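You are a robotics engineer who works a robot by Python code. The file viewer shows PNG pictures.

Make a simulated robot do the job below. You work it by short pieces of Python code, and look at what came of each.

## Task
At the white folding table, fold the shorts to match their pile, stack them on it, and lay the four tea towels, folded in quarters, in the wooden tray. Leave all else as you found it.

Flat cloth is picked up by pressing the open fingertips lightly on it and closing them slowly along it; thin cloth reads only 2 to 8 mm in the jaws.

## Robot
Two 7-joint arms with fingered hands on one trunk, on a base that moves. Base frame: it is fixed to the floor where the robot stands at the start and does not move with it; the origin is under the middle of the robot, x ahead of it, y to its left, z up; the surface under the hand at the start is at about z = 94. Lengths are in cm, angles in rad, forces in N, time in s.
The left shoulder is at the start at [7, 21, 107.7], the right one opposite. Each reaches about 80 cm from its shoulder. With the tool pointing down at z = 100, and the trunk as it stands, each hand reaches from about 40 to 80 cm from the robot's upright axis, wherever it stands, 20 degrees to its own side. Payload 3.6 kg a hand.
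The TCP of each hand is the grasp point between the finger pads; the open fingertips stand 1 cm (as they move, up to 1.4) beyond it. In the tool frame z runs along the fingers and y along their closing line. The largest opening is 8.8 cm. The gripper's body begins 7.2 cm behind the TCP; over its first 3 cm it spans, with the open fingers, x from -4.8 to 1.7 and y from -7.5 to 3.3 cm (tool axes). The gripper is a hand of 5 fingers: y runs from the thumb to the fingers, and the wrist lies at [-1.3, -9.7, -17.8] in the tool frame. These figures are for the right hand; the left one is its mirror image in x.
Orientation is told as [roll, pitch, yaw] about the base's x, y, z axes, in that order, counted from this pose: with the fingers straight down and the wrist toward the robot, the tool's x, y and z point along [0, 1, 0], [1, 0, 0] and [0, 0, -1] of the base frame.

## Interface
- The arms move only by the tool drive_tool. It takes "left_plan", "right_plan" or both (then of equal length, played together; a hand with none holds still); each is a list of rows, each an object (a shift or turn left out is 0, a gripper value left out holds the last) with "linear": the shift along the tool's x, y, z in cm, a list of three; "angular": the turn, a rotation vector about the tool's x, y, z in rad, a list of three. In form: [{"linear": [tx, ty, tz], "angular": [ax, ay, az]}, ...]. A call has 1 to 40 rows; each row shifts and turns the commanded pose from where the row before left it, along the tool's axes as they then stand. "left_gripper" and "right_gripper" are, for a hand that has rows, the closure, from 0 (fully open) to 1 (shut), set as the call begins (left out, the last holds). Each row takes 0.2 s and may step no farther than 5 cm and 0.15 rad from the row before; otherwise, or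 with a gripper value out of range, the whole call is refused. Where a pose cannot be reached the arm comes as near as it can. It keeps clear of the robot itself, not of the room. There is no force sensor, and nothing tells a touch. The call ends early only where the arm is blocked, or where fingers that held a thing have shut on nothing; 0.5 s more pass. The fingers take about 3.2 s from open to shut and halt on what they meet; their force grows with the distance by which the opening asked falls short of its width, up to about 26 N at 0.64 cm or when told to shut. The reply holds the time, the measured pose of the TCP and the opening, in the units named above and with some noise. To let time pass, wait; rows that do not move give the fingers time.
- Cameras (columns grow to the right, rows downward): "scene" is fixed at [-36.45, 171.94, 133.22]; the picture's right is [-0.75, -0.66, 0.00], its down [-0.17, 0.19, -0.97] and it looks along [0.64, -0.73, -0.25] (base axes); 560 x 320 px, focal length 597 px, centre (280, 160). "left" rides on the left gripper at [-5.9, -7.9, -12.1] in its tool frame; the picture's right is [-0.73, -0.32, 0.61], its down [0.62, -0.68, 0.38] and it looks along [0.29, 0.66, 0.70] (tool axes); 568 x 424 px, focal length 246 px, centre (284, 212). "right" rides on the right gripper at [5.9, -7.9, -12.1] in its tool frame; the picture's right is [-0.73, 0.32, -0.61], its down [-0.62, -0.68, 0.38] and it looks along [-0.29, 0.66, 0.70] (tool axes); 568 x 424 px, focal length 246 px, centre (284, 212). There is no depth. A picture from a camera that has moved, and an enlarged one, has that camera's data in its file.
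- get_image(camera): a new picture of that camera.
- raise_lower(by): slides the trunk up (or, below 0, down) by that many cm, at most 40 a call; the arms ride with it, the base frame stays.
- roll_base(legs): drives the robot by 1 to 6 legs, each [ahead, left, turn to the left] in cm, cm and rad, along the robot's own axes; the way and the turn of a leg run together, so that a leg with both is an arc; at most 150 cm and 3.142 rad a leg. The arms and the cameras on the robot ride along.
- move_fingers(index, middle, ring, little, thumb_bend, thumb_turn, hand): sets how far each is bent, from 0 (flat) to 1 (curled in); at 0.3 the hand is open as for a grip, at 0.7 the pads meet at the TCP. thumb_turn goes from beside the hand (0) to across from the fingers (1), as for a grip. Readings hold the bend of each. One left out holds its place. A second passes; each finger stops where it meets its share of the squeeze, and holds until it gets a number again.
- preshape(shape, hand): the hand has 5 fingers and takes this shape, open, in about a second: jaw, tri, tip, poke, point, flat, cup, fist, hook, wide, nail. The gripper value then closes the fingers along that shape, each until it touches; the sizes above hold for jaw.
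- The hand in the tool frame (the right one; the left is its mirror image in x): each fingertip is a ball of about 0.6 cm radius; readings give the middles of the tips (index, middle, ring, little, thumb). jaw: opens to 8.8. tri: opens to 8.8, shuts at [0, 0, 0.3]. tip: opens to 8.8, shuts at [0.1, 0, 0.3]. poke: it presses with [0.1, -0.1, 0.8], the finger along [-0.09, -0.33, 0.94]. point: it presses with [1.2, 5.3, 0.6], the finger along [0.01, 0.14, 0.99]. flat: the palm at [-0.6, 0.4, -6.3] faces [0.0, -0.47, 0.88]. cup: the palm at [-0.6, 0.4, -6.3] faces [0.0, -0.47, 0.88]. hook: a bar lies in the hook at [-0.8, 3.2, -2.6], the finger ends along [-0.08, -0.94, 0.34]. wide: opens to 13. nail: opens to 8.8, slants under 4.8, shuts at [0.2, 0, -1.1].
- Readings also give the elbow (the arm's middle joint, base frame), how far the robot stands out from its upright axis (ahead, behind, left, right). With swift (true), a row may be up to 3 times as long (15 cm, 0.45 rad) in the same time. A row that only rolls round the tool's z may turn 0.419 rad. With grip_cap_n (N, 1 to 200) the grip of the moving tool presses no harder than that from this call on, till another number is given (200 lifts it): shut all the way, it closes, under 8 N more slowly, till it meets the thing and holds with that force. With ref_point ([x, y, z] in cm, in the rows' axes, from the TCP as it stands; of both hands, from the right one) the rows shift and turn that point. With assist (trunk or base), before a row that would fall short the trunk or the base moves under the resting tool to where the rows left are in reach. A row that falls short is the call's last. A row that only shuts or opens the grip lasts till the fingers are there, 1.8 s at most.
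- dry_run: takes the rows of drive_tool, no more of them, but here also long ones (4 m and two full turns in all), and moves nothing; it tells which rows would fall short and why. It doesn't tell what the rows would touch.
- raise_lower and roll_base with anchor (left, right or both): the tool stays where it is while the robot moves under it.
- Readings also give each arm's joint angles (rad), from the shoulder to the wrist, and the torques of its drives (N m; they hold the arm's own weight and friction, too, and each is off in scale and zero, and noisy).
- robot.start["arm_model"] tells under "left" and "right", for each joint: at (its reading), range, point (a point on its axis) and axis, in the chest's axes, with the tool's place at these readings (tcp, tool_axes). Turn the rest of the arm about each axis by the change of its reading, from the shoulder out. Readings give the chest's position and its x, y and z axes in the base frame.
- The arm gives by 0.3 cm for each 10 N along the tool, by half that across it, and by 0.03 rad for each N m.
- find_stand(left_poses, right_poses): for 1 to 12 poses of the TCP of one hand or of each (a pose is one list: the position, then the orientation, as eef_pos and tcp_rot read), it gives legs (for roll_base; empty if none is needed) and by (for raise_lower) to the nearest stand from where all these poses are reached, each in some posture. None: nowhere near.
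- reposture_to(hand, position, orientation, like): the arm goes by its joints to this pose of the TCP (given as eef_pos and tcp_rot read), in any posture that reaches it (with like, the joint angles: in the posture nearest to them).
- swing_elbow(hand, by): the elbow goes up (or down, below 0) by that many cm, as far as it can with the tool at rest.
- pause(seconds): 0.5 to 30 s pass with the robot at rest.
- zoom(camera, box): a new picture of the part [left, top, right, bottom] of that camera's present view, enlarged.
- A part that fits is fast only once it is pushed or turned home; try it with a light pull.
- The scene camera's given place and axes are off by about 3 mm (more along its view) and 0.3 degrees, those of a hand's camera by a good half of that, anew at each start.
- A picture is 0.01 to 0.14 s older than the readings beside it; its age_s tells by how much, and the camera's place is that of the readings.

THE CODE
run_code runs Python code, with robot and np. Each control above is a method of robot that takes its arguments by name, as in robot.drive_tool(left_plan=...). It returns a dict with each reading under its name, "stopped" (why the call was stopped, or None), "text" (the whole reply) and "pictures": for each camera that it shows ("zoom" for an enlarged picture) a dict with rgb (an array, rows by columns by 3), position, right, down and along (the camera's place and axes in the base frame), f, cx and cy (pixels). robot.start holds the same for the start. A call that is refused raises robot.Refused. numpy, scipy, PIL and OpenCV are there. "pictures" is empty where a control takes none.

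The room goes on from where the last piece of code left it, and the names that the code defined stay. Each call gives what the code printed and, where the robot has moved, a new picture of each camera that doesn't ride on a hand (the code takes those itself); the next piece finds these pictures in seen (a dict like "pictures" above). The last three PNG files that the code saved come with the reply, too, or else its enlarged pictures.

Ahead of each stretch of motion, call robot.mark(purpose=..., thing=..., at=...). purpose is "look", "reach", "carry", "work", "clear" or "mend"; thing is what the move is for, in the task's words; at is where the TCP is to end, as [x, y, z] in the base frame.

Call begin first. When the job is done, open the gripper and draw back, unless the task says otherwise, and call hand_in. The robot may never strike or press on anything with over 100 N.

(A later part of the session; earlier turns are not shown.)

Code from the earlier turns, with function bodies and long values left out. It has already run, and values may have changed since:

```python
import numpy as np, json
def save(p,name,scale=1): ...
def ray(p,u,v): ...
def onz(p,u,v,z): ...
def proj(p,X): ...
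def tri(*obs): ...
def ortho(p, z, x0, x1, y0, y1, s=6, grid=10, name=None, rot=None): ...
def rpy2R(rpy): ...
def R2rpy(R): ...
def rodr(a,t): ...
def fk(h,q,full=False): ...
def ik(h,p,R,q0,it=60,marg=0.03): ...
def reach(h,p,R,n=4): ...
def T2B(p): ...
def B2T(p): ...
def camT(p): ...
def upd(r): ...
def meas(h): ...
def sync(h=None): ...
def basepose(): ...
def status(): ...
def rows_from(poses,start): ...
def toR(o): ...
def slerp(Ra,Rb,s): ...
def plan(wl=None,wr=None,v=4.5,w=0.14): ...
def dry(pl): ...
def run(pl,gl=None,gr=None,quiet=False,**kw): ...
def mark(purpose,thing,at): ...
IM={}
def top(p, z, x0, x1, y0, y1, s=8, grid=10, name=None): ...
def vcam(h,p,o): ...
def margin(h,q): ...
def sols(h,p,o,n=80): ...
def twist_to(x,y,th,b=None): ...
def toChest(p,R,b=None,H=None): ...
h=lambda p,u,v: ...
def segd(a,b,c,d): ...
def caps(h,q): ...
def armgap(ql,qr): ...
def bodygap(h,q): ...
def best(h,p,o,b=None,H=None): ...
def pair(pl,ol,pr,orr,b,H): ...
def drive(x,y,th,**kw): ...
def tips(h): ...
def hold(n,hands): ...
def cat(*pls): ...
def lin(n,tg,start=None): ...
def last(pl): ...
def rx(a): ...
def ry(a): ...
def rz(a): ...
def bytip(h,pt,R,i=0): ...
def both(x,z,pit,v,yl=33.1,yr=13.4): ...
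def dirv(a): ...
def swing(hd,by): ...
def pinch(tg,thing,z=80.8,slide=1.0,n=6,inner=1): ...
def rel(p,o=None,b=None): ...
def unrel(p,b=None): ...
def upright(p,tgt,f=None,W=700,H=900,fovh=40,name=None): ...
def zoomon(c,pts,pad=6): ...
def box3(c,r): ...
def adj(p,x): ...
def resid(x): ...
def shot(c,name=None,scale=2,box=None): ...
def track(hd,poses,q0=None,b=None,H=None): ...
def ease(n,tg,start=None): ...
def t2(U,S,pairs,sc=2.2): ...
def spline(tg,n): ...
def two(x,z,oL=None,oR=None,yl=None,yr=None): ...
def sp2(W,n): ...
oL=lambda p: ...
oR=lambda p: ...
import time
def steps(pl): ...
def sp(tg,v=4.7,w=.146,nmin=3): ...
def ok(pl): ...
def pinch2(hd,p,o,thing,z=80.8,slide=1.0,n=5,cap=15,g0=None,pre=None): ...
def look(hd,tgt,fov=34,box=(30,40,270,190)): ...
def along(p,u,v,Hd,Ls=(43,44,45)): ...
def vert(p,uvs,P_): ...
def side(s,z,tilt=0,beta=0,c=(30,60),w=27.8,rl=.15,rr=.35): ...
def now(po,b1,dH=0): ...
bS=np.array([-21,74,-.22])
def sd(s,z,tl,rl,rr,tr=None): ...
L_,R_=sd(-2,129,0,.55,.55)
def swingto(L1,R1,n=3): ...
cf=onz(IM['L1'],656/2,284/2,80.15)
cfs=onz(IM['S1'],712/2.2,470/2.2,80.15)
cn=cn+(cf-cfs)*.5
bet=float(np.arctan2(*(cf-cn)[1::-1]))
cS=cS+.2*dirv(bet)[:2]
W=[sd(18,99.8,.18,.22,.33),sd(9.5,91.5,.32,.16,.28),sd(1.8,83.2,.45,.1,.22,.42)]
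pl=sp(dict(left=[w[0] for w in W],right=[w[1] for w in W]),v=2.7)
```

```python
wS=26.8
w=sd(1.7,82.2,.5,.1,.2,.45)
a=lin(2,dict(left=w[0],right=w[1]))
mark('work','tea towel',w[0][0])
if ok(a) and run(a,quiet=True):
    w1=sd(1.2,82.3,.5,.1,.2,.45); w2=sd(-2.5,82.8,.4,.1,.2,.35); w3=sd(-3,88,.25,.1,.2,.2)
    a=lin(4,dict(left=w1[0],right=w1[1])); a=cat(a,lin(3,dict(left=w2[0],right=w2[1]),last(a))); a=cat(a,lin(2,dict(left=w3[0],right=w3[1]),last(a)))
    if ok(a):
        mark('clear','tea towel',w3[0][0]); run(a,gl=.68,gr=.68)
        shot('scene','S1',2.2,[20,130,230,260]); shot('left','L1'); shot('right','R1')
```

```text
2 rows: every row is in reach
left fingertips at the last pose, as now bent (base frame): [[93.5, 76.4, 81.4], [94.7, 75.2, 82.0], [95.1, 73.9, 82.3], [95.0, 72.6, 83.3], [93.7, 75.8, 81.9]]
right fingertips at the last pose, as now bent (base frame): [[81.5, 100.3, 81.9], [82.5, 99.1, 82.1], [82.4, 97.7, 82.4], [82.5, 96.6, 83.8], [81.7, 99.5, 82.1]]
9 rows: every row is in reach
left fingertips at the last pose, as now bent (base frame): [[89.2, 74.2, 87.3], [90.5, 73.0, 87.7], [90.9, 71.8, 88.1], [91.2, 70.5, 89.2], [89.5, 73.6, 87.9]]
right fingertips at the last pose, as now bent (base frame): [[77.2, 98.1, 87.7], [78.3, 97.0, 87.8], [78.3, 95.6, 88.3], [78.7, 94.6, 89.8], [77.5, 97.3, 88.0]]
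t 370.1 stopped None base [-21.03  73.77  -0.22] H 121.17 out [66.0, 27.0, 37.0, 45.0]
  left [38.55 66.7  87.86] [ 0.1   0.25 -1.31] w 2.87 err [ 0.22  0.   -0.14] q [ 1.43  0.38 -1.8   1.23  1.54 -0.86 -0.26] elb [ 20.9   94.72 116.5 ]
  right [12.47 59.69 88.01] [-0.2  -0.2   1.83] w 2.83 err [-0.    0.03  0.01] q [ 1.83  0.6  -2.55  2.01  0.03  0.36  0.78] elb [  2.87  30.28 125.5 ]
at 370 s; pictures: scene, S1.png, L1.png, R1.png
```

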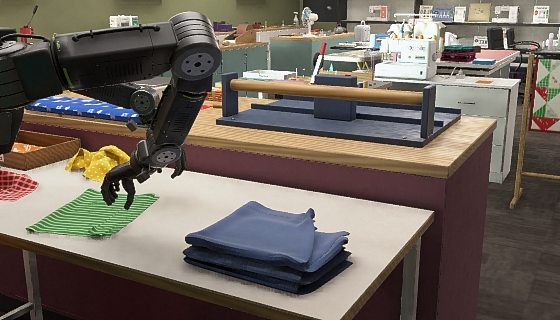

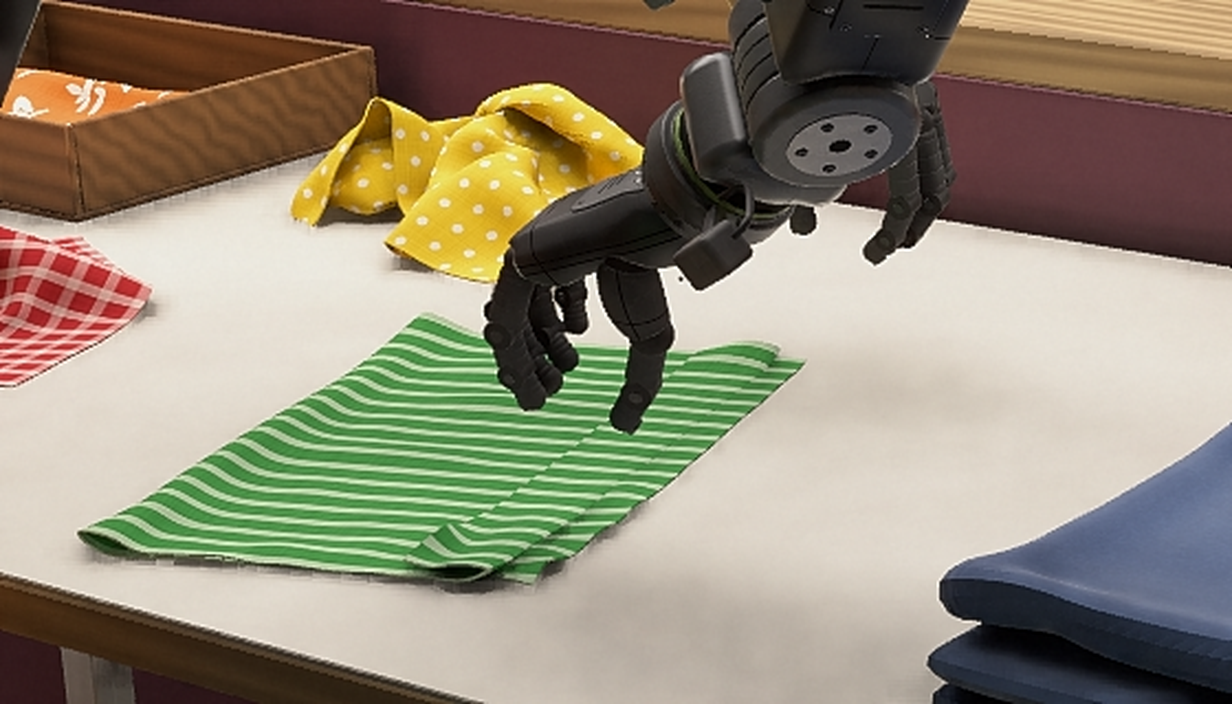

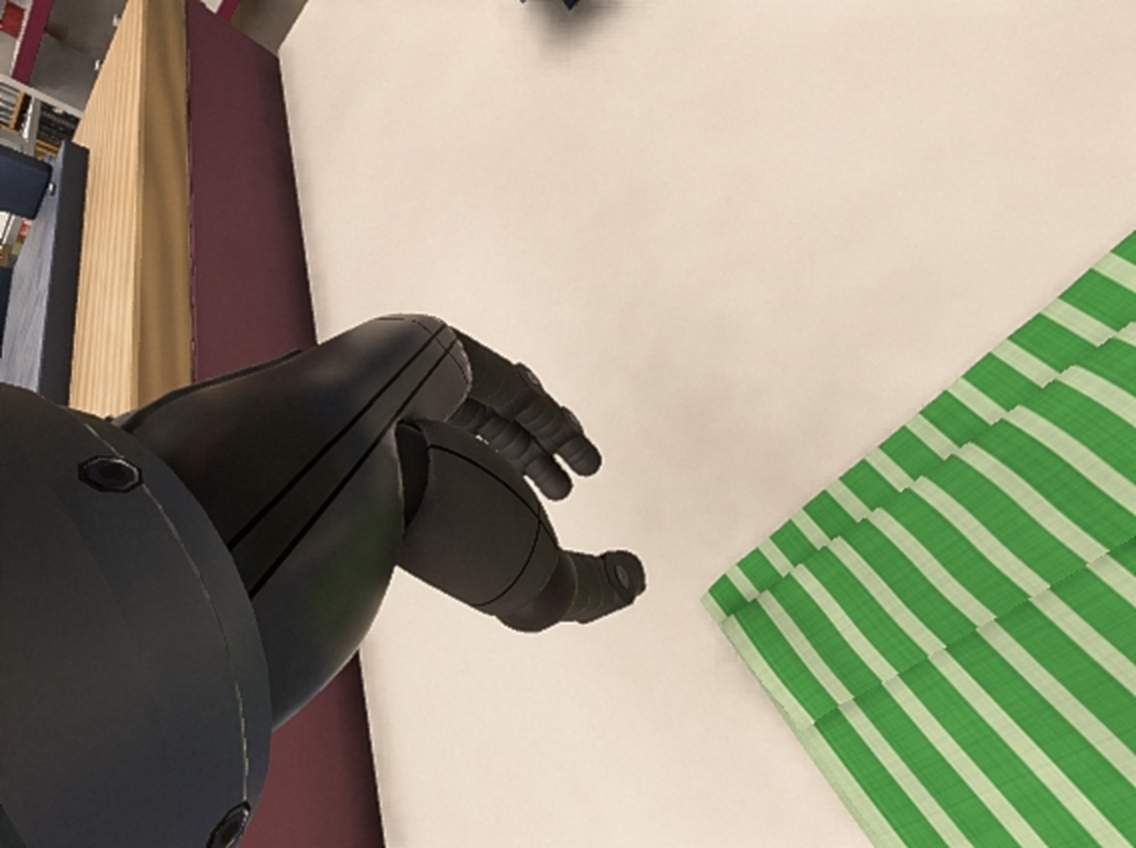

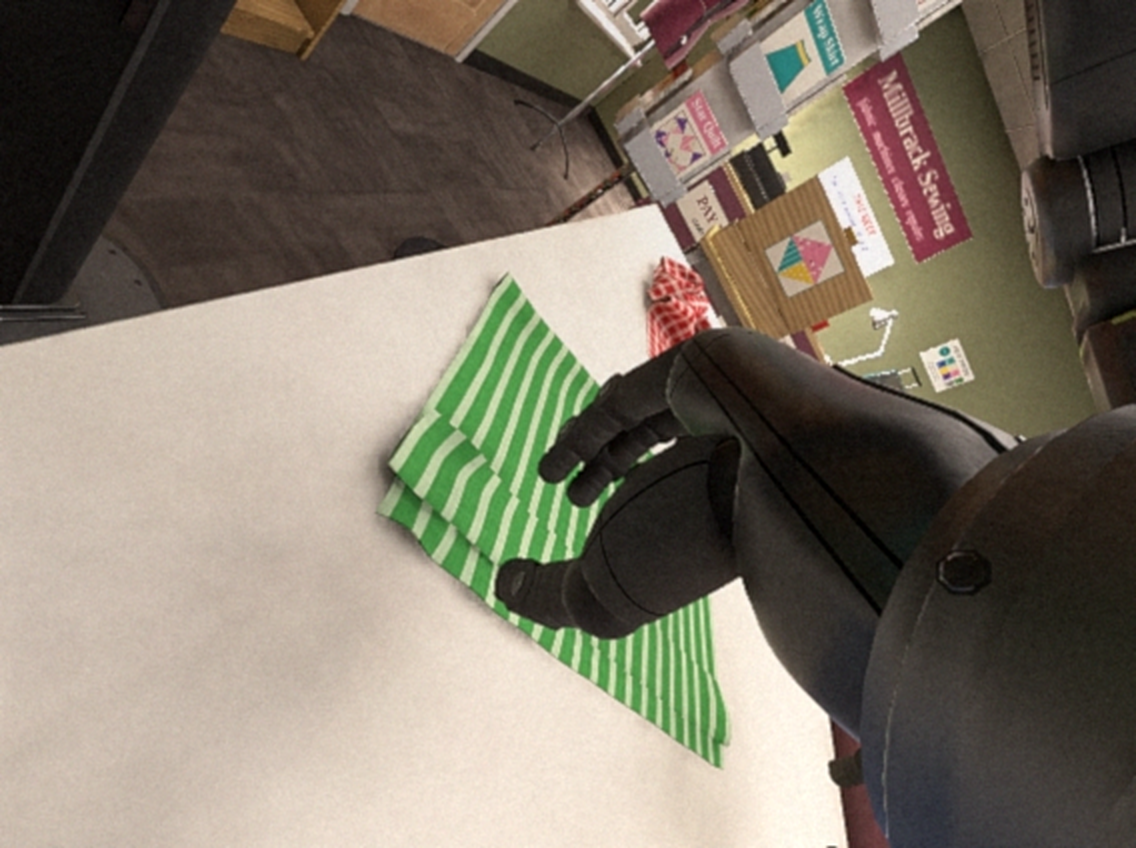

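```python
def es(P): 
    d=np.array(P)[:2]-cS; return np.array([d@dirv(bet)[:2],d@dirv(bet+np.pi/2)[:2]]).round(2)
def xy(e,s,z): return np.r_[cS,z]+dirv(bet)*e+dirv(bet+np.pi/2)*s
L1,R1,S1=IM['L1'],IM['R1'],IM['S1']
print('L',es(onz(L1,701/2,600/2,80.15)),es(onz(L1,722/2,622/2,81)),es(onz(L1,815/2,725/2,80.5)))
print('R',es(onz(R1,377/2,513/2,80.2)),es(onz(R1,389/2,464/2,81)),es(onz(R1,428/2,408/2,80.5)),es(tri(h(R1,506,273),(S1,78/2.2,533/2.2))[0]))
OL=sd(0,0,.25,0.03,0)[0][1]; OR=sd(0,0,.25,0,.1)[1][1]
def tp(s,z): return dict(left=(bytip('left',xy(9,s,z),OL,1),OL),right=(bytip('right',xy(-10,s,z),OR,4),OR))
a=sp({k:[tp(4,84.2)[k],tp(6.3,81.45)[k]] for k in ('left','right')},v=2.6)
a=cat(a,lin(8,tp(-3.5,81.3),last(a))); a=cat(a,lin(3,tp(-4,88),last(a)))
if ok(a):
    mark('mend','tea towel',a['left'][-4][0]); run(a)
    shot('scene','S1',2.2,[20,130,230,260]); shot('left','L1'); shot('right','R1')
```

```text
L [15.01  0.2 ] [14.44  1.33] [13.91  5.61]
R [-15.46  -1.33] [-16.4    0.21] [-16.13   4.65] [-16.76  19.95]
21 rows: every row is in reach
left fingertips at the last pose, as now bent (base frame): [[86.3, 78.5, 87.8], [86.9, 77.2, 87.8], [87.5, 75.9, 88.1], [87.7, 74.6, 89.1], [90.1, 79.8, 88.8]]
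right fingertips at the last pose, as now bent (base frame): [[81.5, 96.5, 88.9], [82.1, 95.2, 89.0], [82.7, 94.0, 89.4], [83.1, 92.9, 90.6], [78.2, 94.3, 87.9]]
t 375.0 stopped None base [-21.02  73.77  -0.22] H 121.08 out [61.0, 27.0, 39.0, 43.0]
  left [33.13 66.23 88.52] [ 0.03  0.25 -1.31] w 2.87 err [ 0.15  0.12 -0.21] q [ 1.48  0.44 -1.85  1.46  1.51 -0.85 -0.06] elb [ 20.91  96.66 117.7 ]
  right [15.48 61.57 88.75] [-0.09 -0.25  1.83] w 2.83 err [-0.05  0.06 -0.01] q [ 1.73  0.56 -2.37  1.83 -0.19  0.56  1.11] elb [  4.24  31.41 123.2 ]
at 375 s; pictures: scene, S1.png, L1.png, R1.png
```

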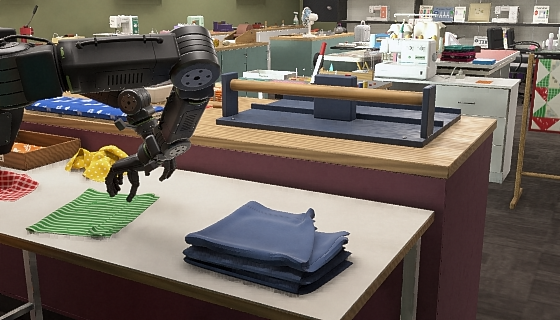

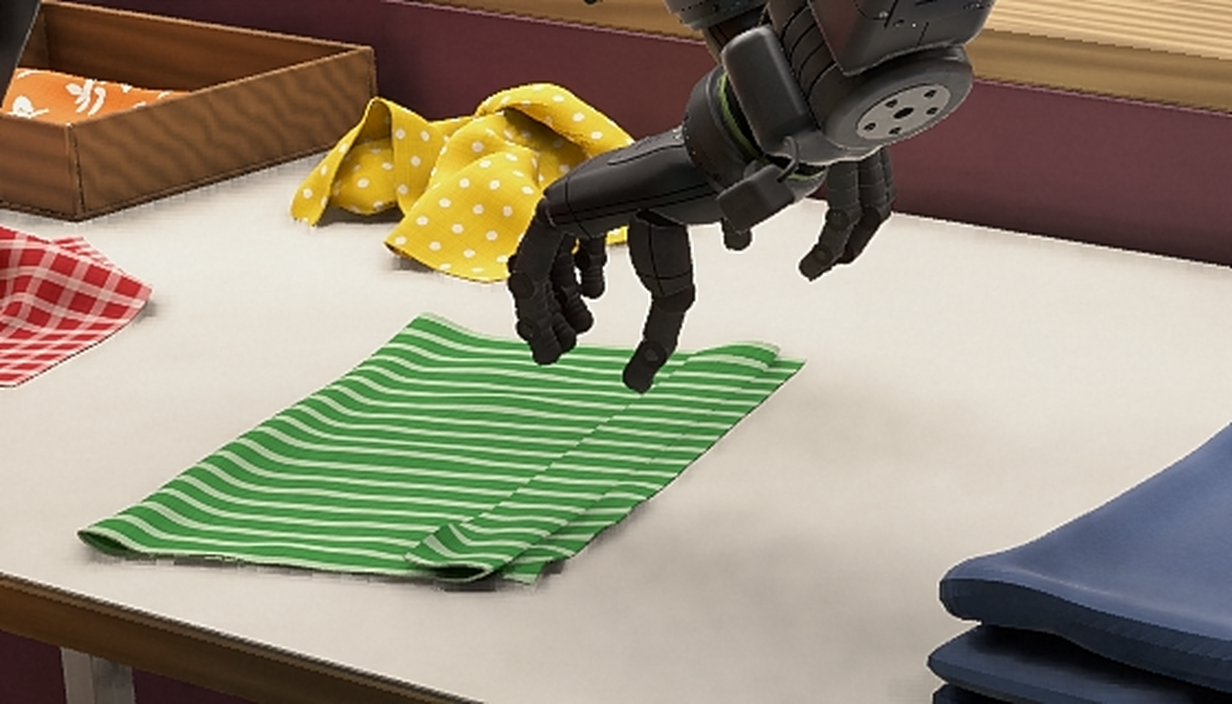

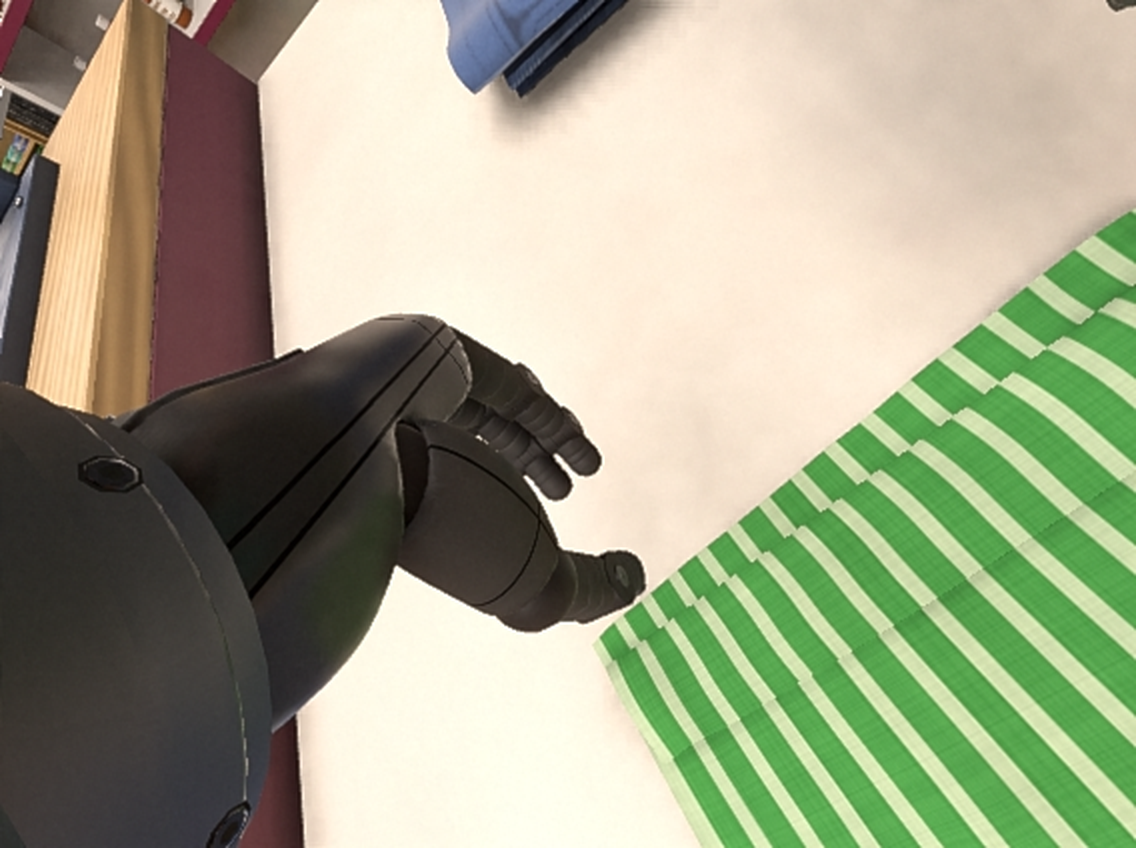

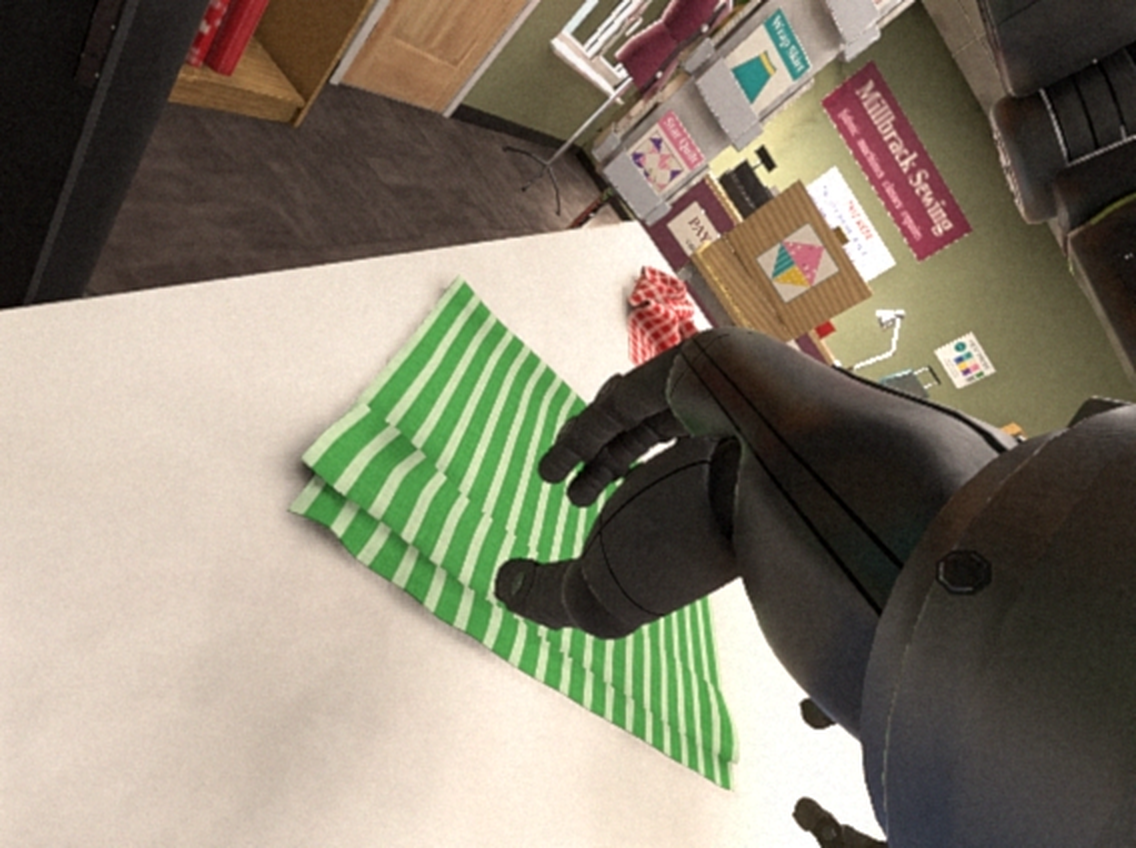

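```python
OL=sd(0,0,0,0.02,0)[0][1]; OR=sd(0,0,0,0,.02)[1][1]
def tq(sl,sr,z,el=10.5,er=-11.5): return dict(left=(xy(el,sl,z),OL),right=(xy(er,sr,z),OR))
a=sp({k:[tq(4,3.2,84.5)[k],tq(6.2,5.4,82.2)[k]] for k in ('left','right')},v=3,nmin=5)
a=cat(a,lin(2,tq(6.2,5.4,81.15),last(a)))
if ok(a):
    mark('mend','tea towel',a['left'][-1][0])
    if run(a,gl=.8,gr=.8):
        print(tips('left').round(2),tips('right').round(2))
        a=lin(12,tq(3.0,2.2,81.1))
        run(a,gl=.06,gr=.06)
        print([es(t) for t in tips('left')[[0,4]]],[es(t) for t in tips('right')[[0,4]]],tips('left')[:,2],tips('right')[:,2])
        shot('scene','S1',2.2,[20,130,230,260]); shot('left','L1'); shot('right','R1')
```

```text
8 rows: every row is in reach
left fingertips at the last pose, as now bent (base frame): [[94.7, 80.1, 80.6], [95.4, 78.8, 80.7], [96.0, 77.6, 81.0], [96.4, 76.4, 82.0], [98.6, 81.5, 80.6]]
right fingertips at the last pose, as now bent (base frame): [[87.4, 101.3, 80.8], [88.0, 100.0, 80.9], [88.7, 98.8, 81.2], [89.4, 97.7, 82.2], [83.9, 99.0, 80.8]]
t 377.1 stopped None base [-21.02  73.77  -0.22] H 121.25 out [58.0, 27.0, 47.0, 29.0]
  left [33.33 74.99 81.18] [ 0.02 -0.   -1.31] w 1.85 err [0.2  0.18 0.03] q [ 1.24  0.76 -1.8   1.53  1.57 -0.48 -0.41] elb [ 16.92 106.12 112.7 ]
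  right [12.07 68.44 81.19] [-0.02  0.    1.83] w 1.85 err [-0.03  0.17  0.04] q [ 1.7   0.12 -2.52  1.82 -0.19  0.2   1.33] elb [ 10.59  42.83 122.8 ]
[[33.25 73.48 80.88]
 [34.54 73.87 80.88]
 [35.88 74.09 81.24]
 [37.15 74.27 82.34]
 [32.95 76.49 80.98]] [[11.24 69.65 80.89]
 [12.55 70.09 80.92]
 [13.9  70.54 81.25]
 [15.13 71.02 82.25]
 [12.48 66.98 80.93]]
t 380.4 stopped None base [-21.02  73.77  -0.22] H 121.23 out [60.0, 27.0, 45.0, 32.0]
  left [34.17 71.84 81.23] [ 0.02 -0.01 -1.31] w 7.8 err [0.21 0.11 0.13] q [ 1.24  0.66 -1.78  1.46  1.57 -0.5  -0.38] elb [ 17.87 103.46 112.1 ]
  right [12.9  65.28 81.14] [-0.02  0.    1.83] w 7.94 err [-0.04  0.1   0.04] q [ 1.7   0.21 -2.54  1.81 -0.21  0.26  1.28] elb [  9.75  40.35 122.8 ]
[array([10.25, -0.97]), array([10.71,  7.4 ])] [array([-12.01,   6.91]), array([-11.49,  -2.51])] [80.82 81.04 81.26 82.56 80.89] [80.77 80.94 81.21 82.63 80.93]
at 380 s; pictures: scene, S1.png, L1.png, R1.png
```

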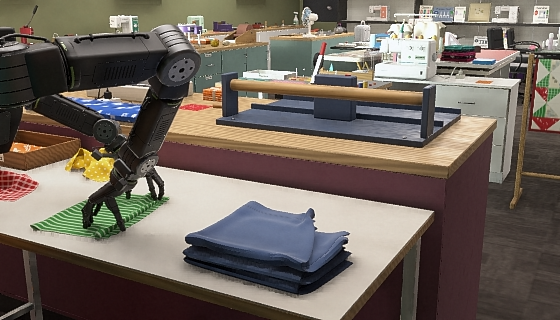

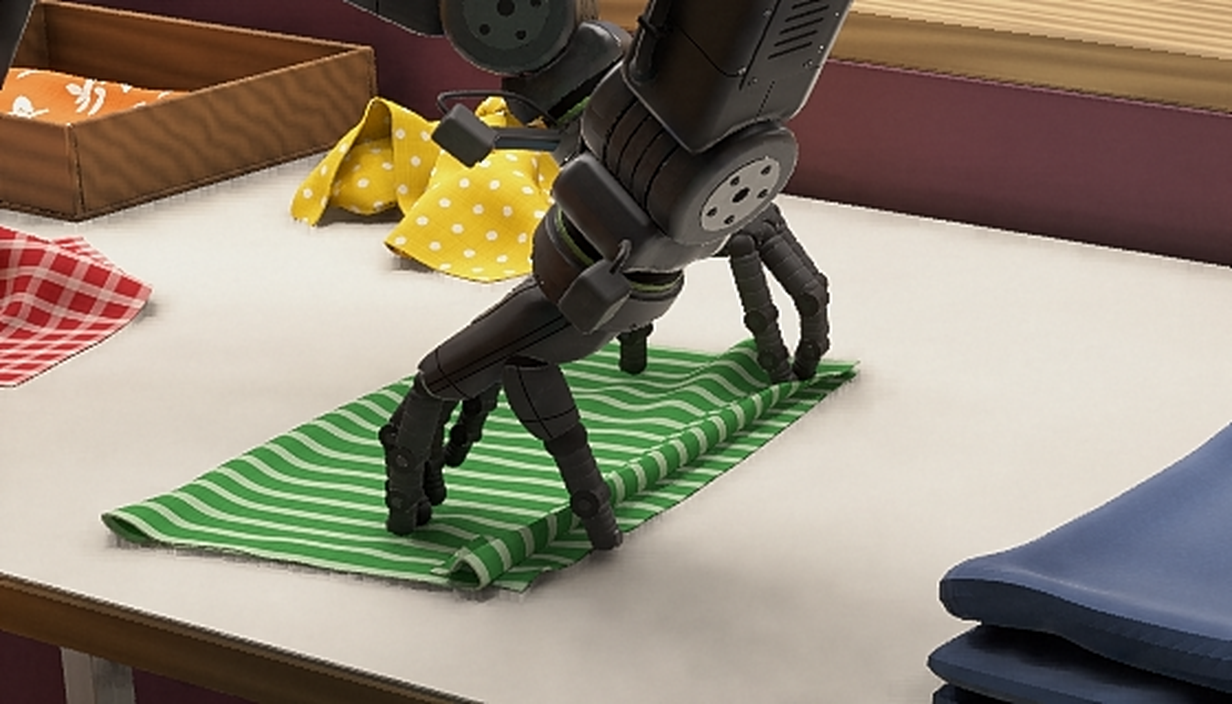

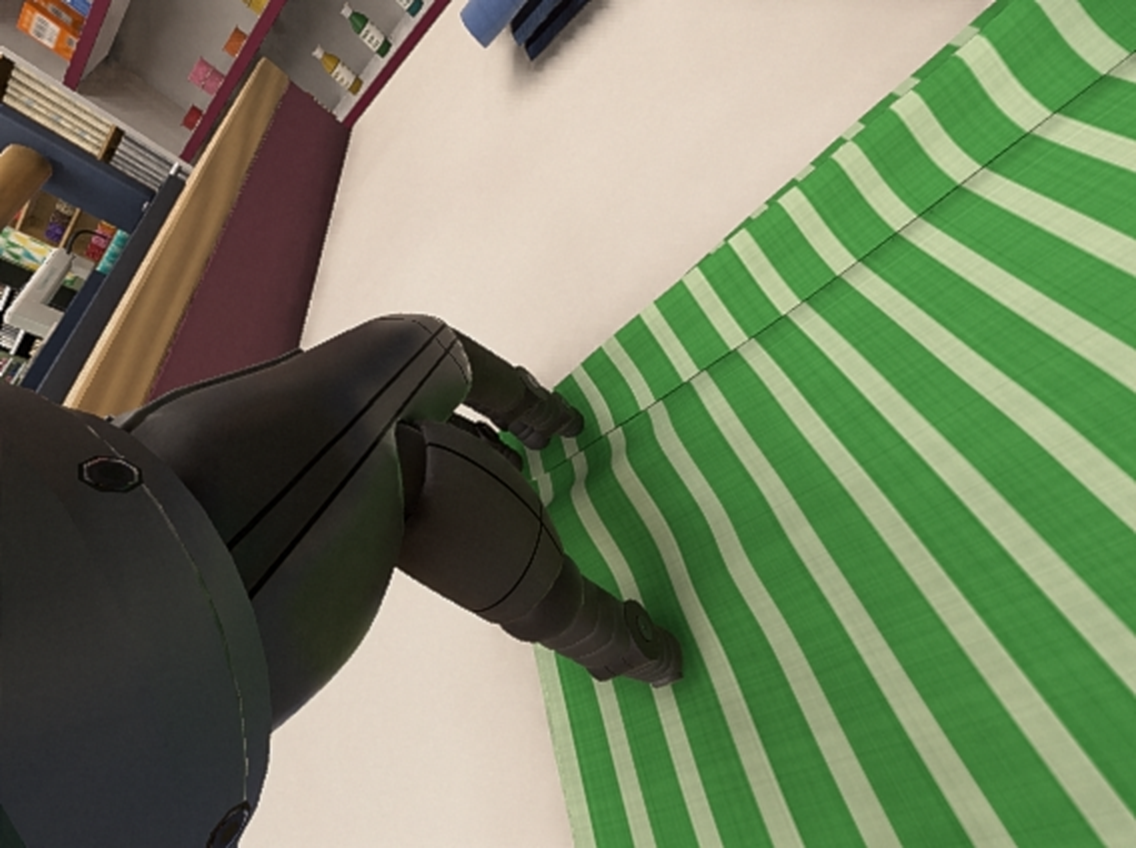

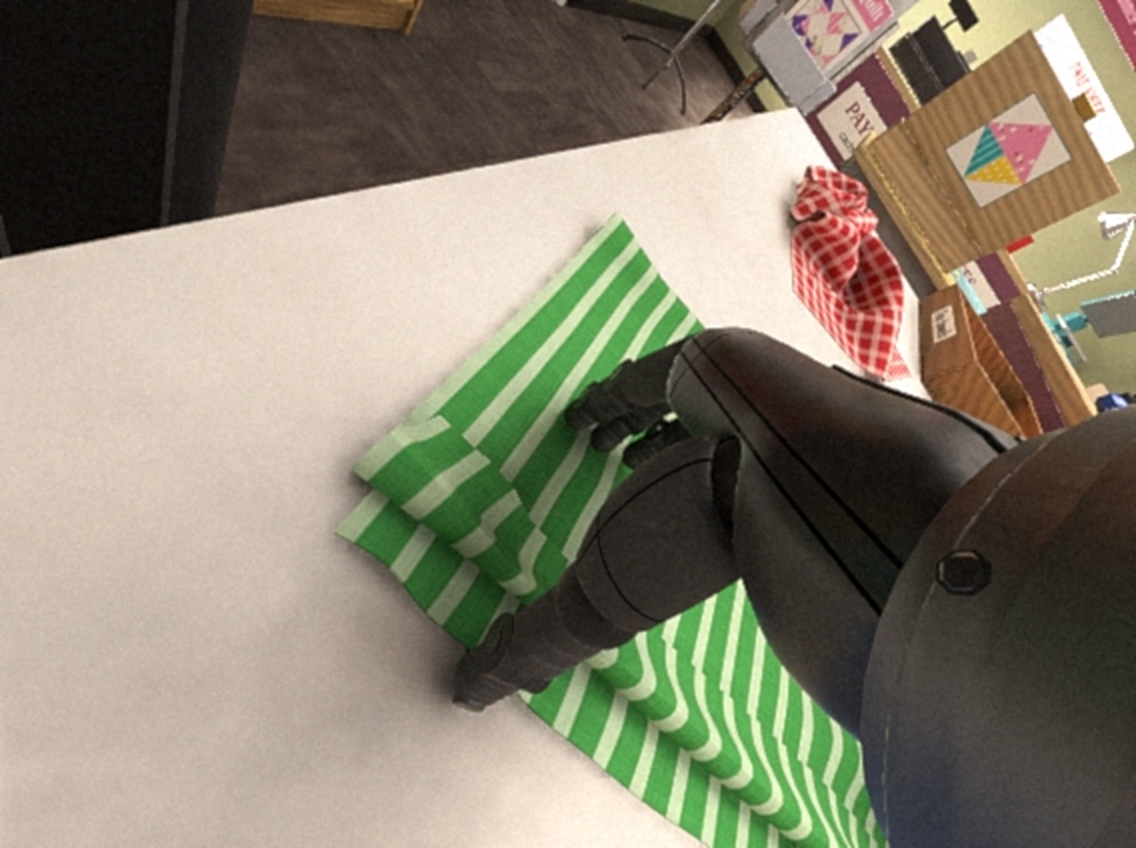

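```python
shot('scene','S1',2.2,[125,180,175,212]); shot('scene','S2',2.2,[75,215,135,250])
top(IM['R1'],80.3,2,42,56,96,s=20,grid=5,name='T1')
```

```text
at 380 s; pictures: S1.png, S2.png, T1.png
```

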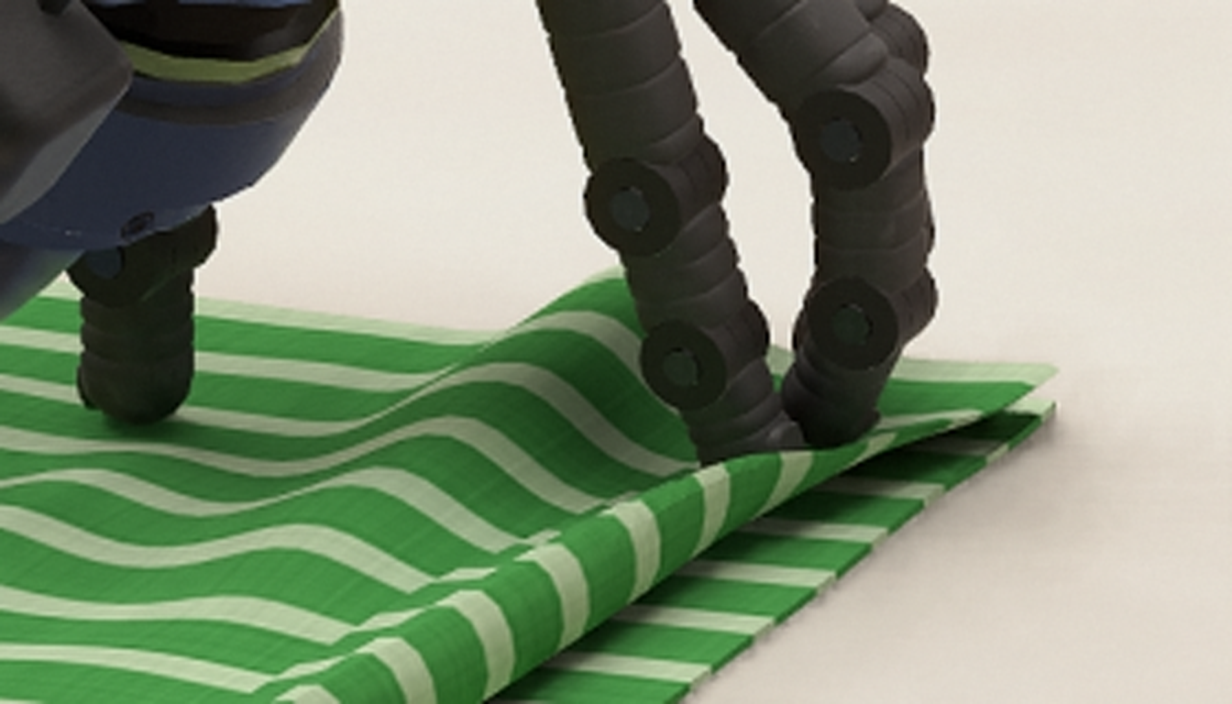

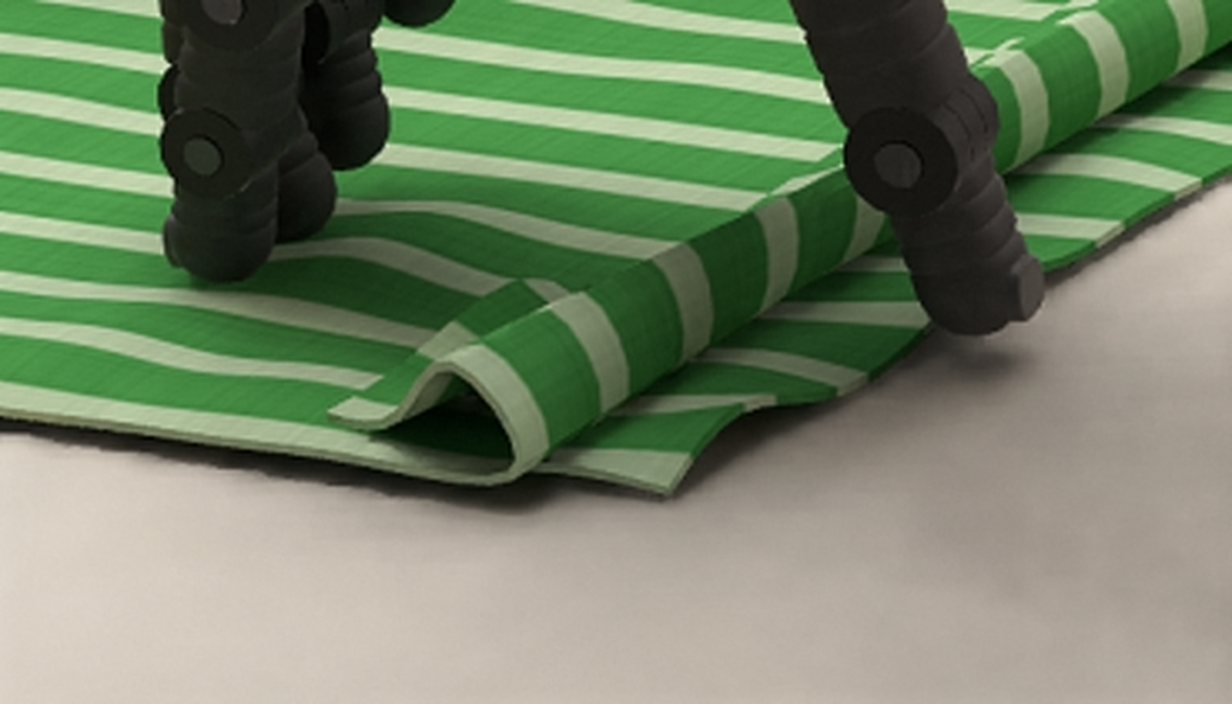

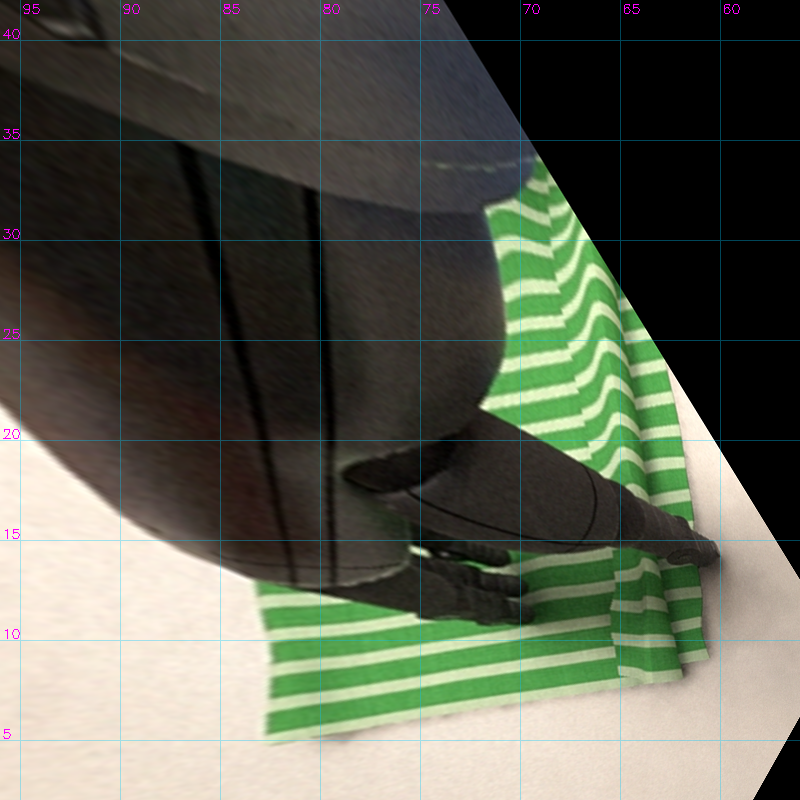

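```python
OL2=sd(0,0,-.12,0.02,0)[0][1]; OR2=sd(0,0,-.12,0,.02)[1][1]
def tt(s,z): return dict(left=(bytip('left',xy(10.7,s,z),OL2,4),OL2),right=(bytip('right',xy(-12,s,z),OR2,0),OR2))
a=lin(1,tt(7,81.1)); a=cat(a,lin(9,tt(-5.5,81.0),last(a))); a=cat(a,lin(2,tt(-5.5,86.5),last(a)))
if ok(a):
    mark('mend','tea towel',a['left'][-3][0]); run(a)
    shot('scene','S1',2.2,[20,130,230,260]); shot('left','L1'); shot('right','R1')
```

```text
12 rows: every row is in reach
left fingertips at the last pose, as now bent (base frame): [[78.8, 71.5, 87.2], [79.0, 70.1, 87.4], [80.1, 69.1, 87.7], [80.8, 68.0, 88.9], [86.4, 75.0, 86.3]]
right fingertips at the last pose, as now bent (base frame): [[76.0, 95.4, 86.6], [76.6, 94.1, 86.6], [77.4, 92.9, 86.9], [77.7, 91.7, 88.4], [67.8, 90.6, 87.8]]
t 384.2 stopped None base [-21.02  73.77  -0.22] H 121.14 out [66.0, 27.0, 37.0, 46.0]
  left [37.73 59.5  87.12] [ 0.02 -0.12 -1.3 ] w 8.05 err [ 0.19  0.05 -0.21] q [ 1.31  0.37 -1.72  1.21  1.66 -0.51 -0.37] elb [ 20.25  94.56 113.1 ]
  right [16.16 53.41 87.38] [-0.02  0.12  1.83] w 7.94 err [ 0.    0.03 -0.04] q [ 1.71  0.68 -2.25  1.85 -1.    0.72  1.8 ] elb [  1.98  29.04 122.9 ]
at 384 s; pictures: scene, S1.png, L1.png, R1.png
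```

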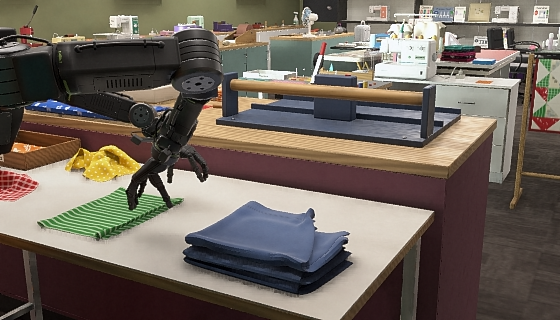

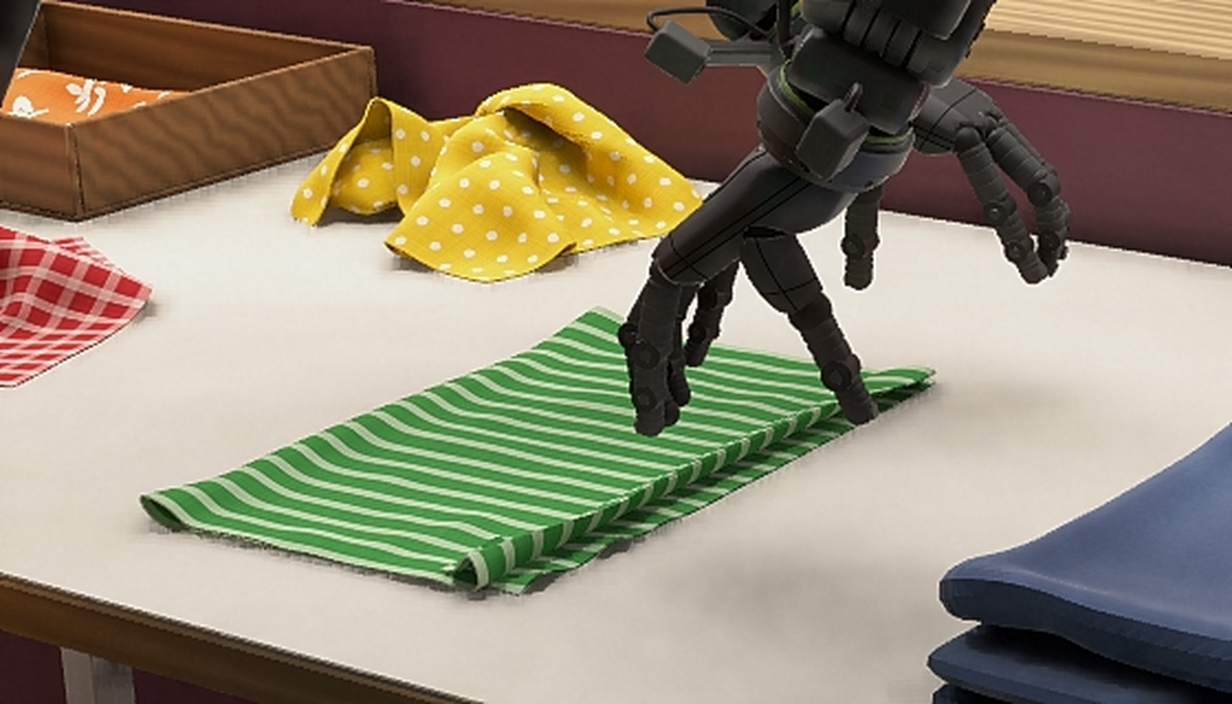

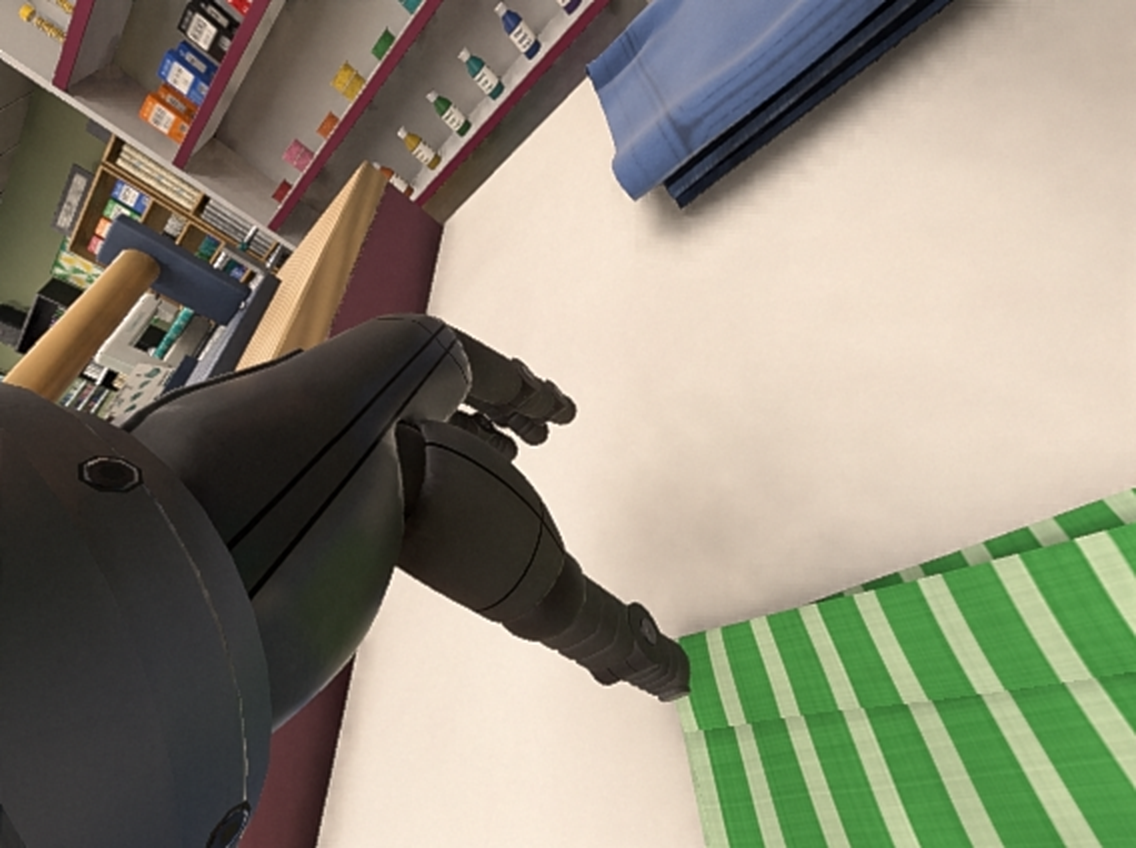

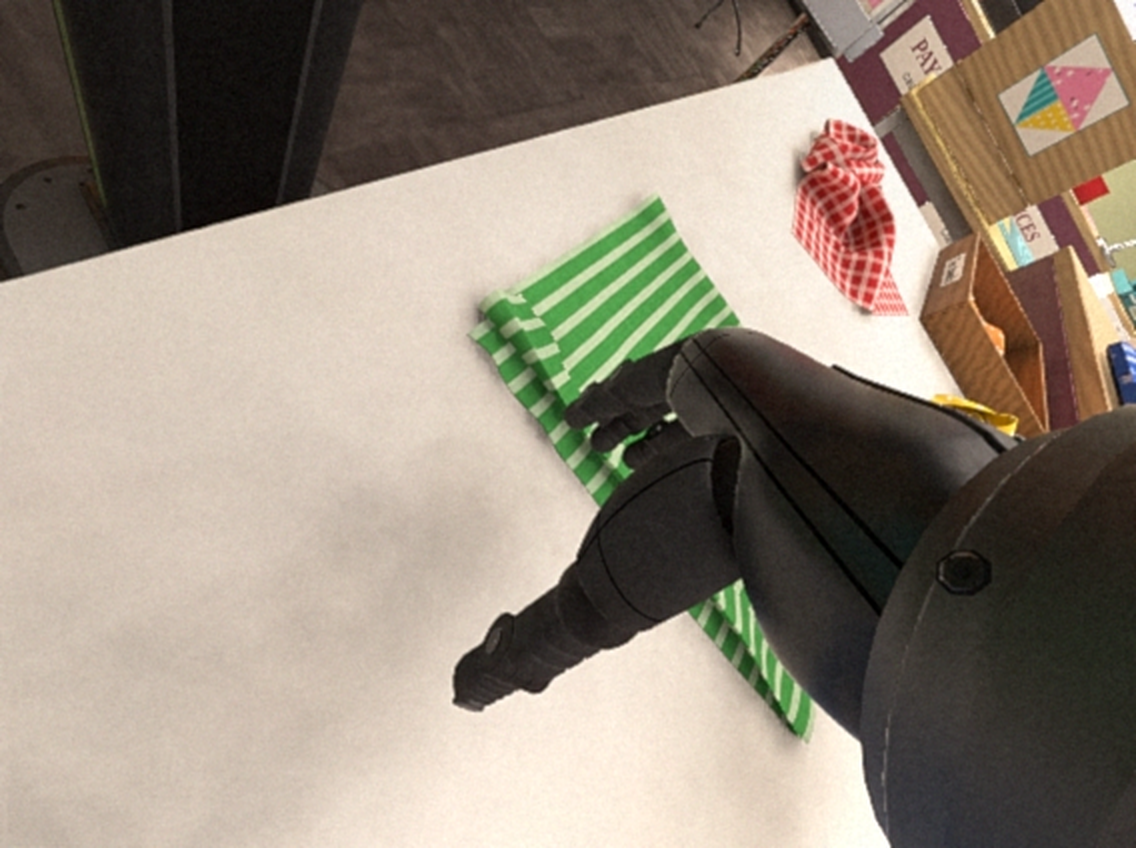

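```python
S1,R1,L1=IM['S1'],IM['R1'],IM['L1']
for n_,a_,b_ in [('crease near',(660,195),(140,497)),('lower near',(470,337),(523,595)),('hem near',(515,290),(440,568))]:
    print(n_,tri(h(R1,*a_),(S1,b_[0]/2.2,b_[1]/2.2)))
print('crease far',onz(S1,598/2.2,307/2.2,81.2),'open far',onz(S1,933/2.2,385/2.2,80.1))
top(S1,80.3,2,46,54,94,s=20,grid=5,name='T1')
shot('scene','S2',2.2,[30,200,120,250]); shot('scene','S3',2.2,[105,175,195,225])
```

```text
crease near (array([ 7.51, 82.15, 80.96]), [0.14, 0.14])
lower near (array([ 9.07, 60.54, 80.01]), [0.01, 0.01])
hem near (array([ 8.26, 64.36, 80.73]), [0.11, 0.11])
crease far [38.58 83.8  81.2 ] open far [39.29 62.03 80.1 ]
at 384 s; pictures: T1.png, S2.png, S3.png
```

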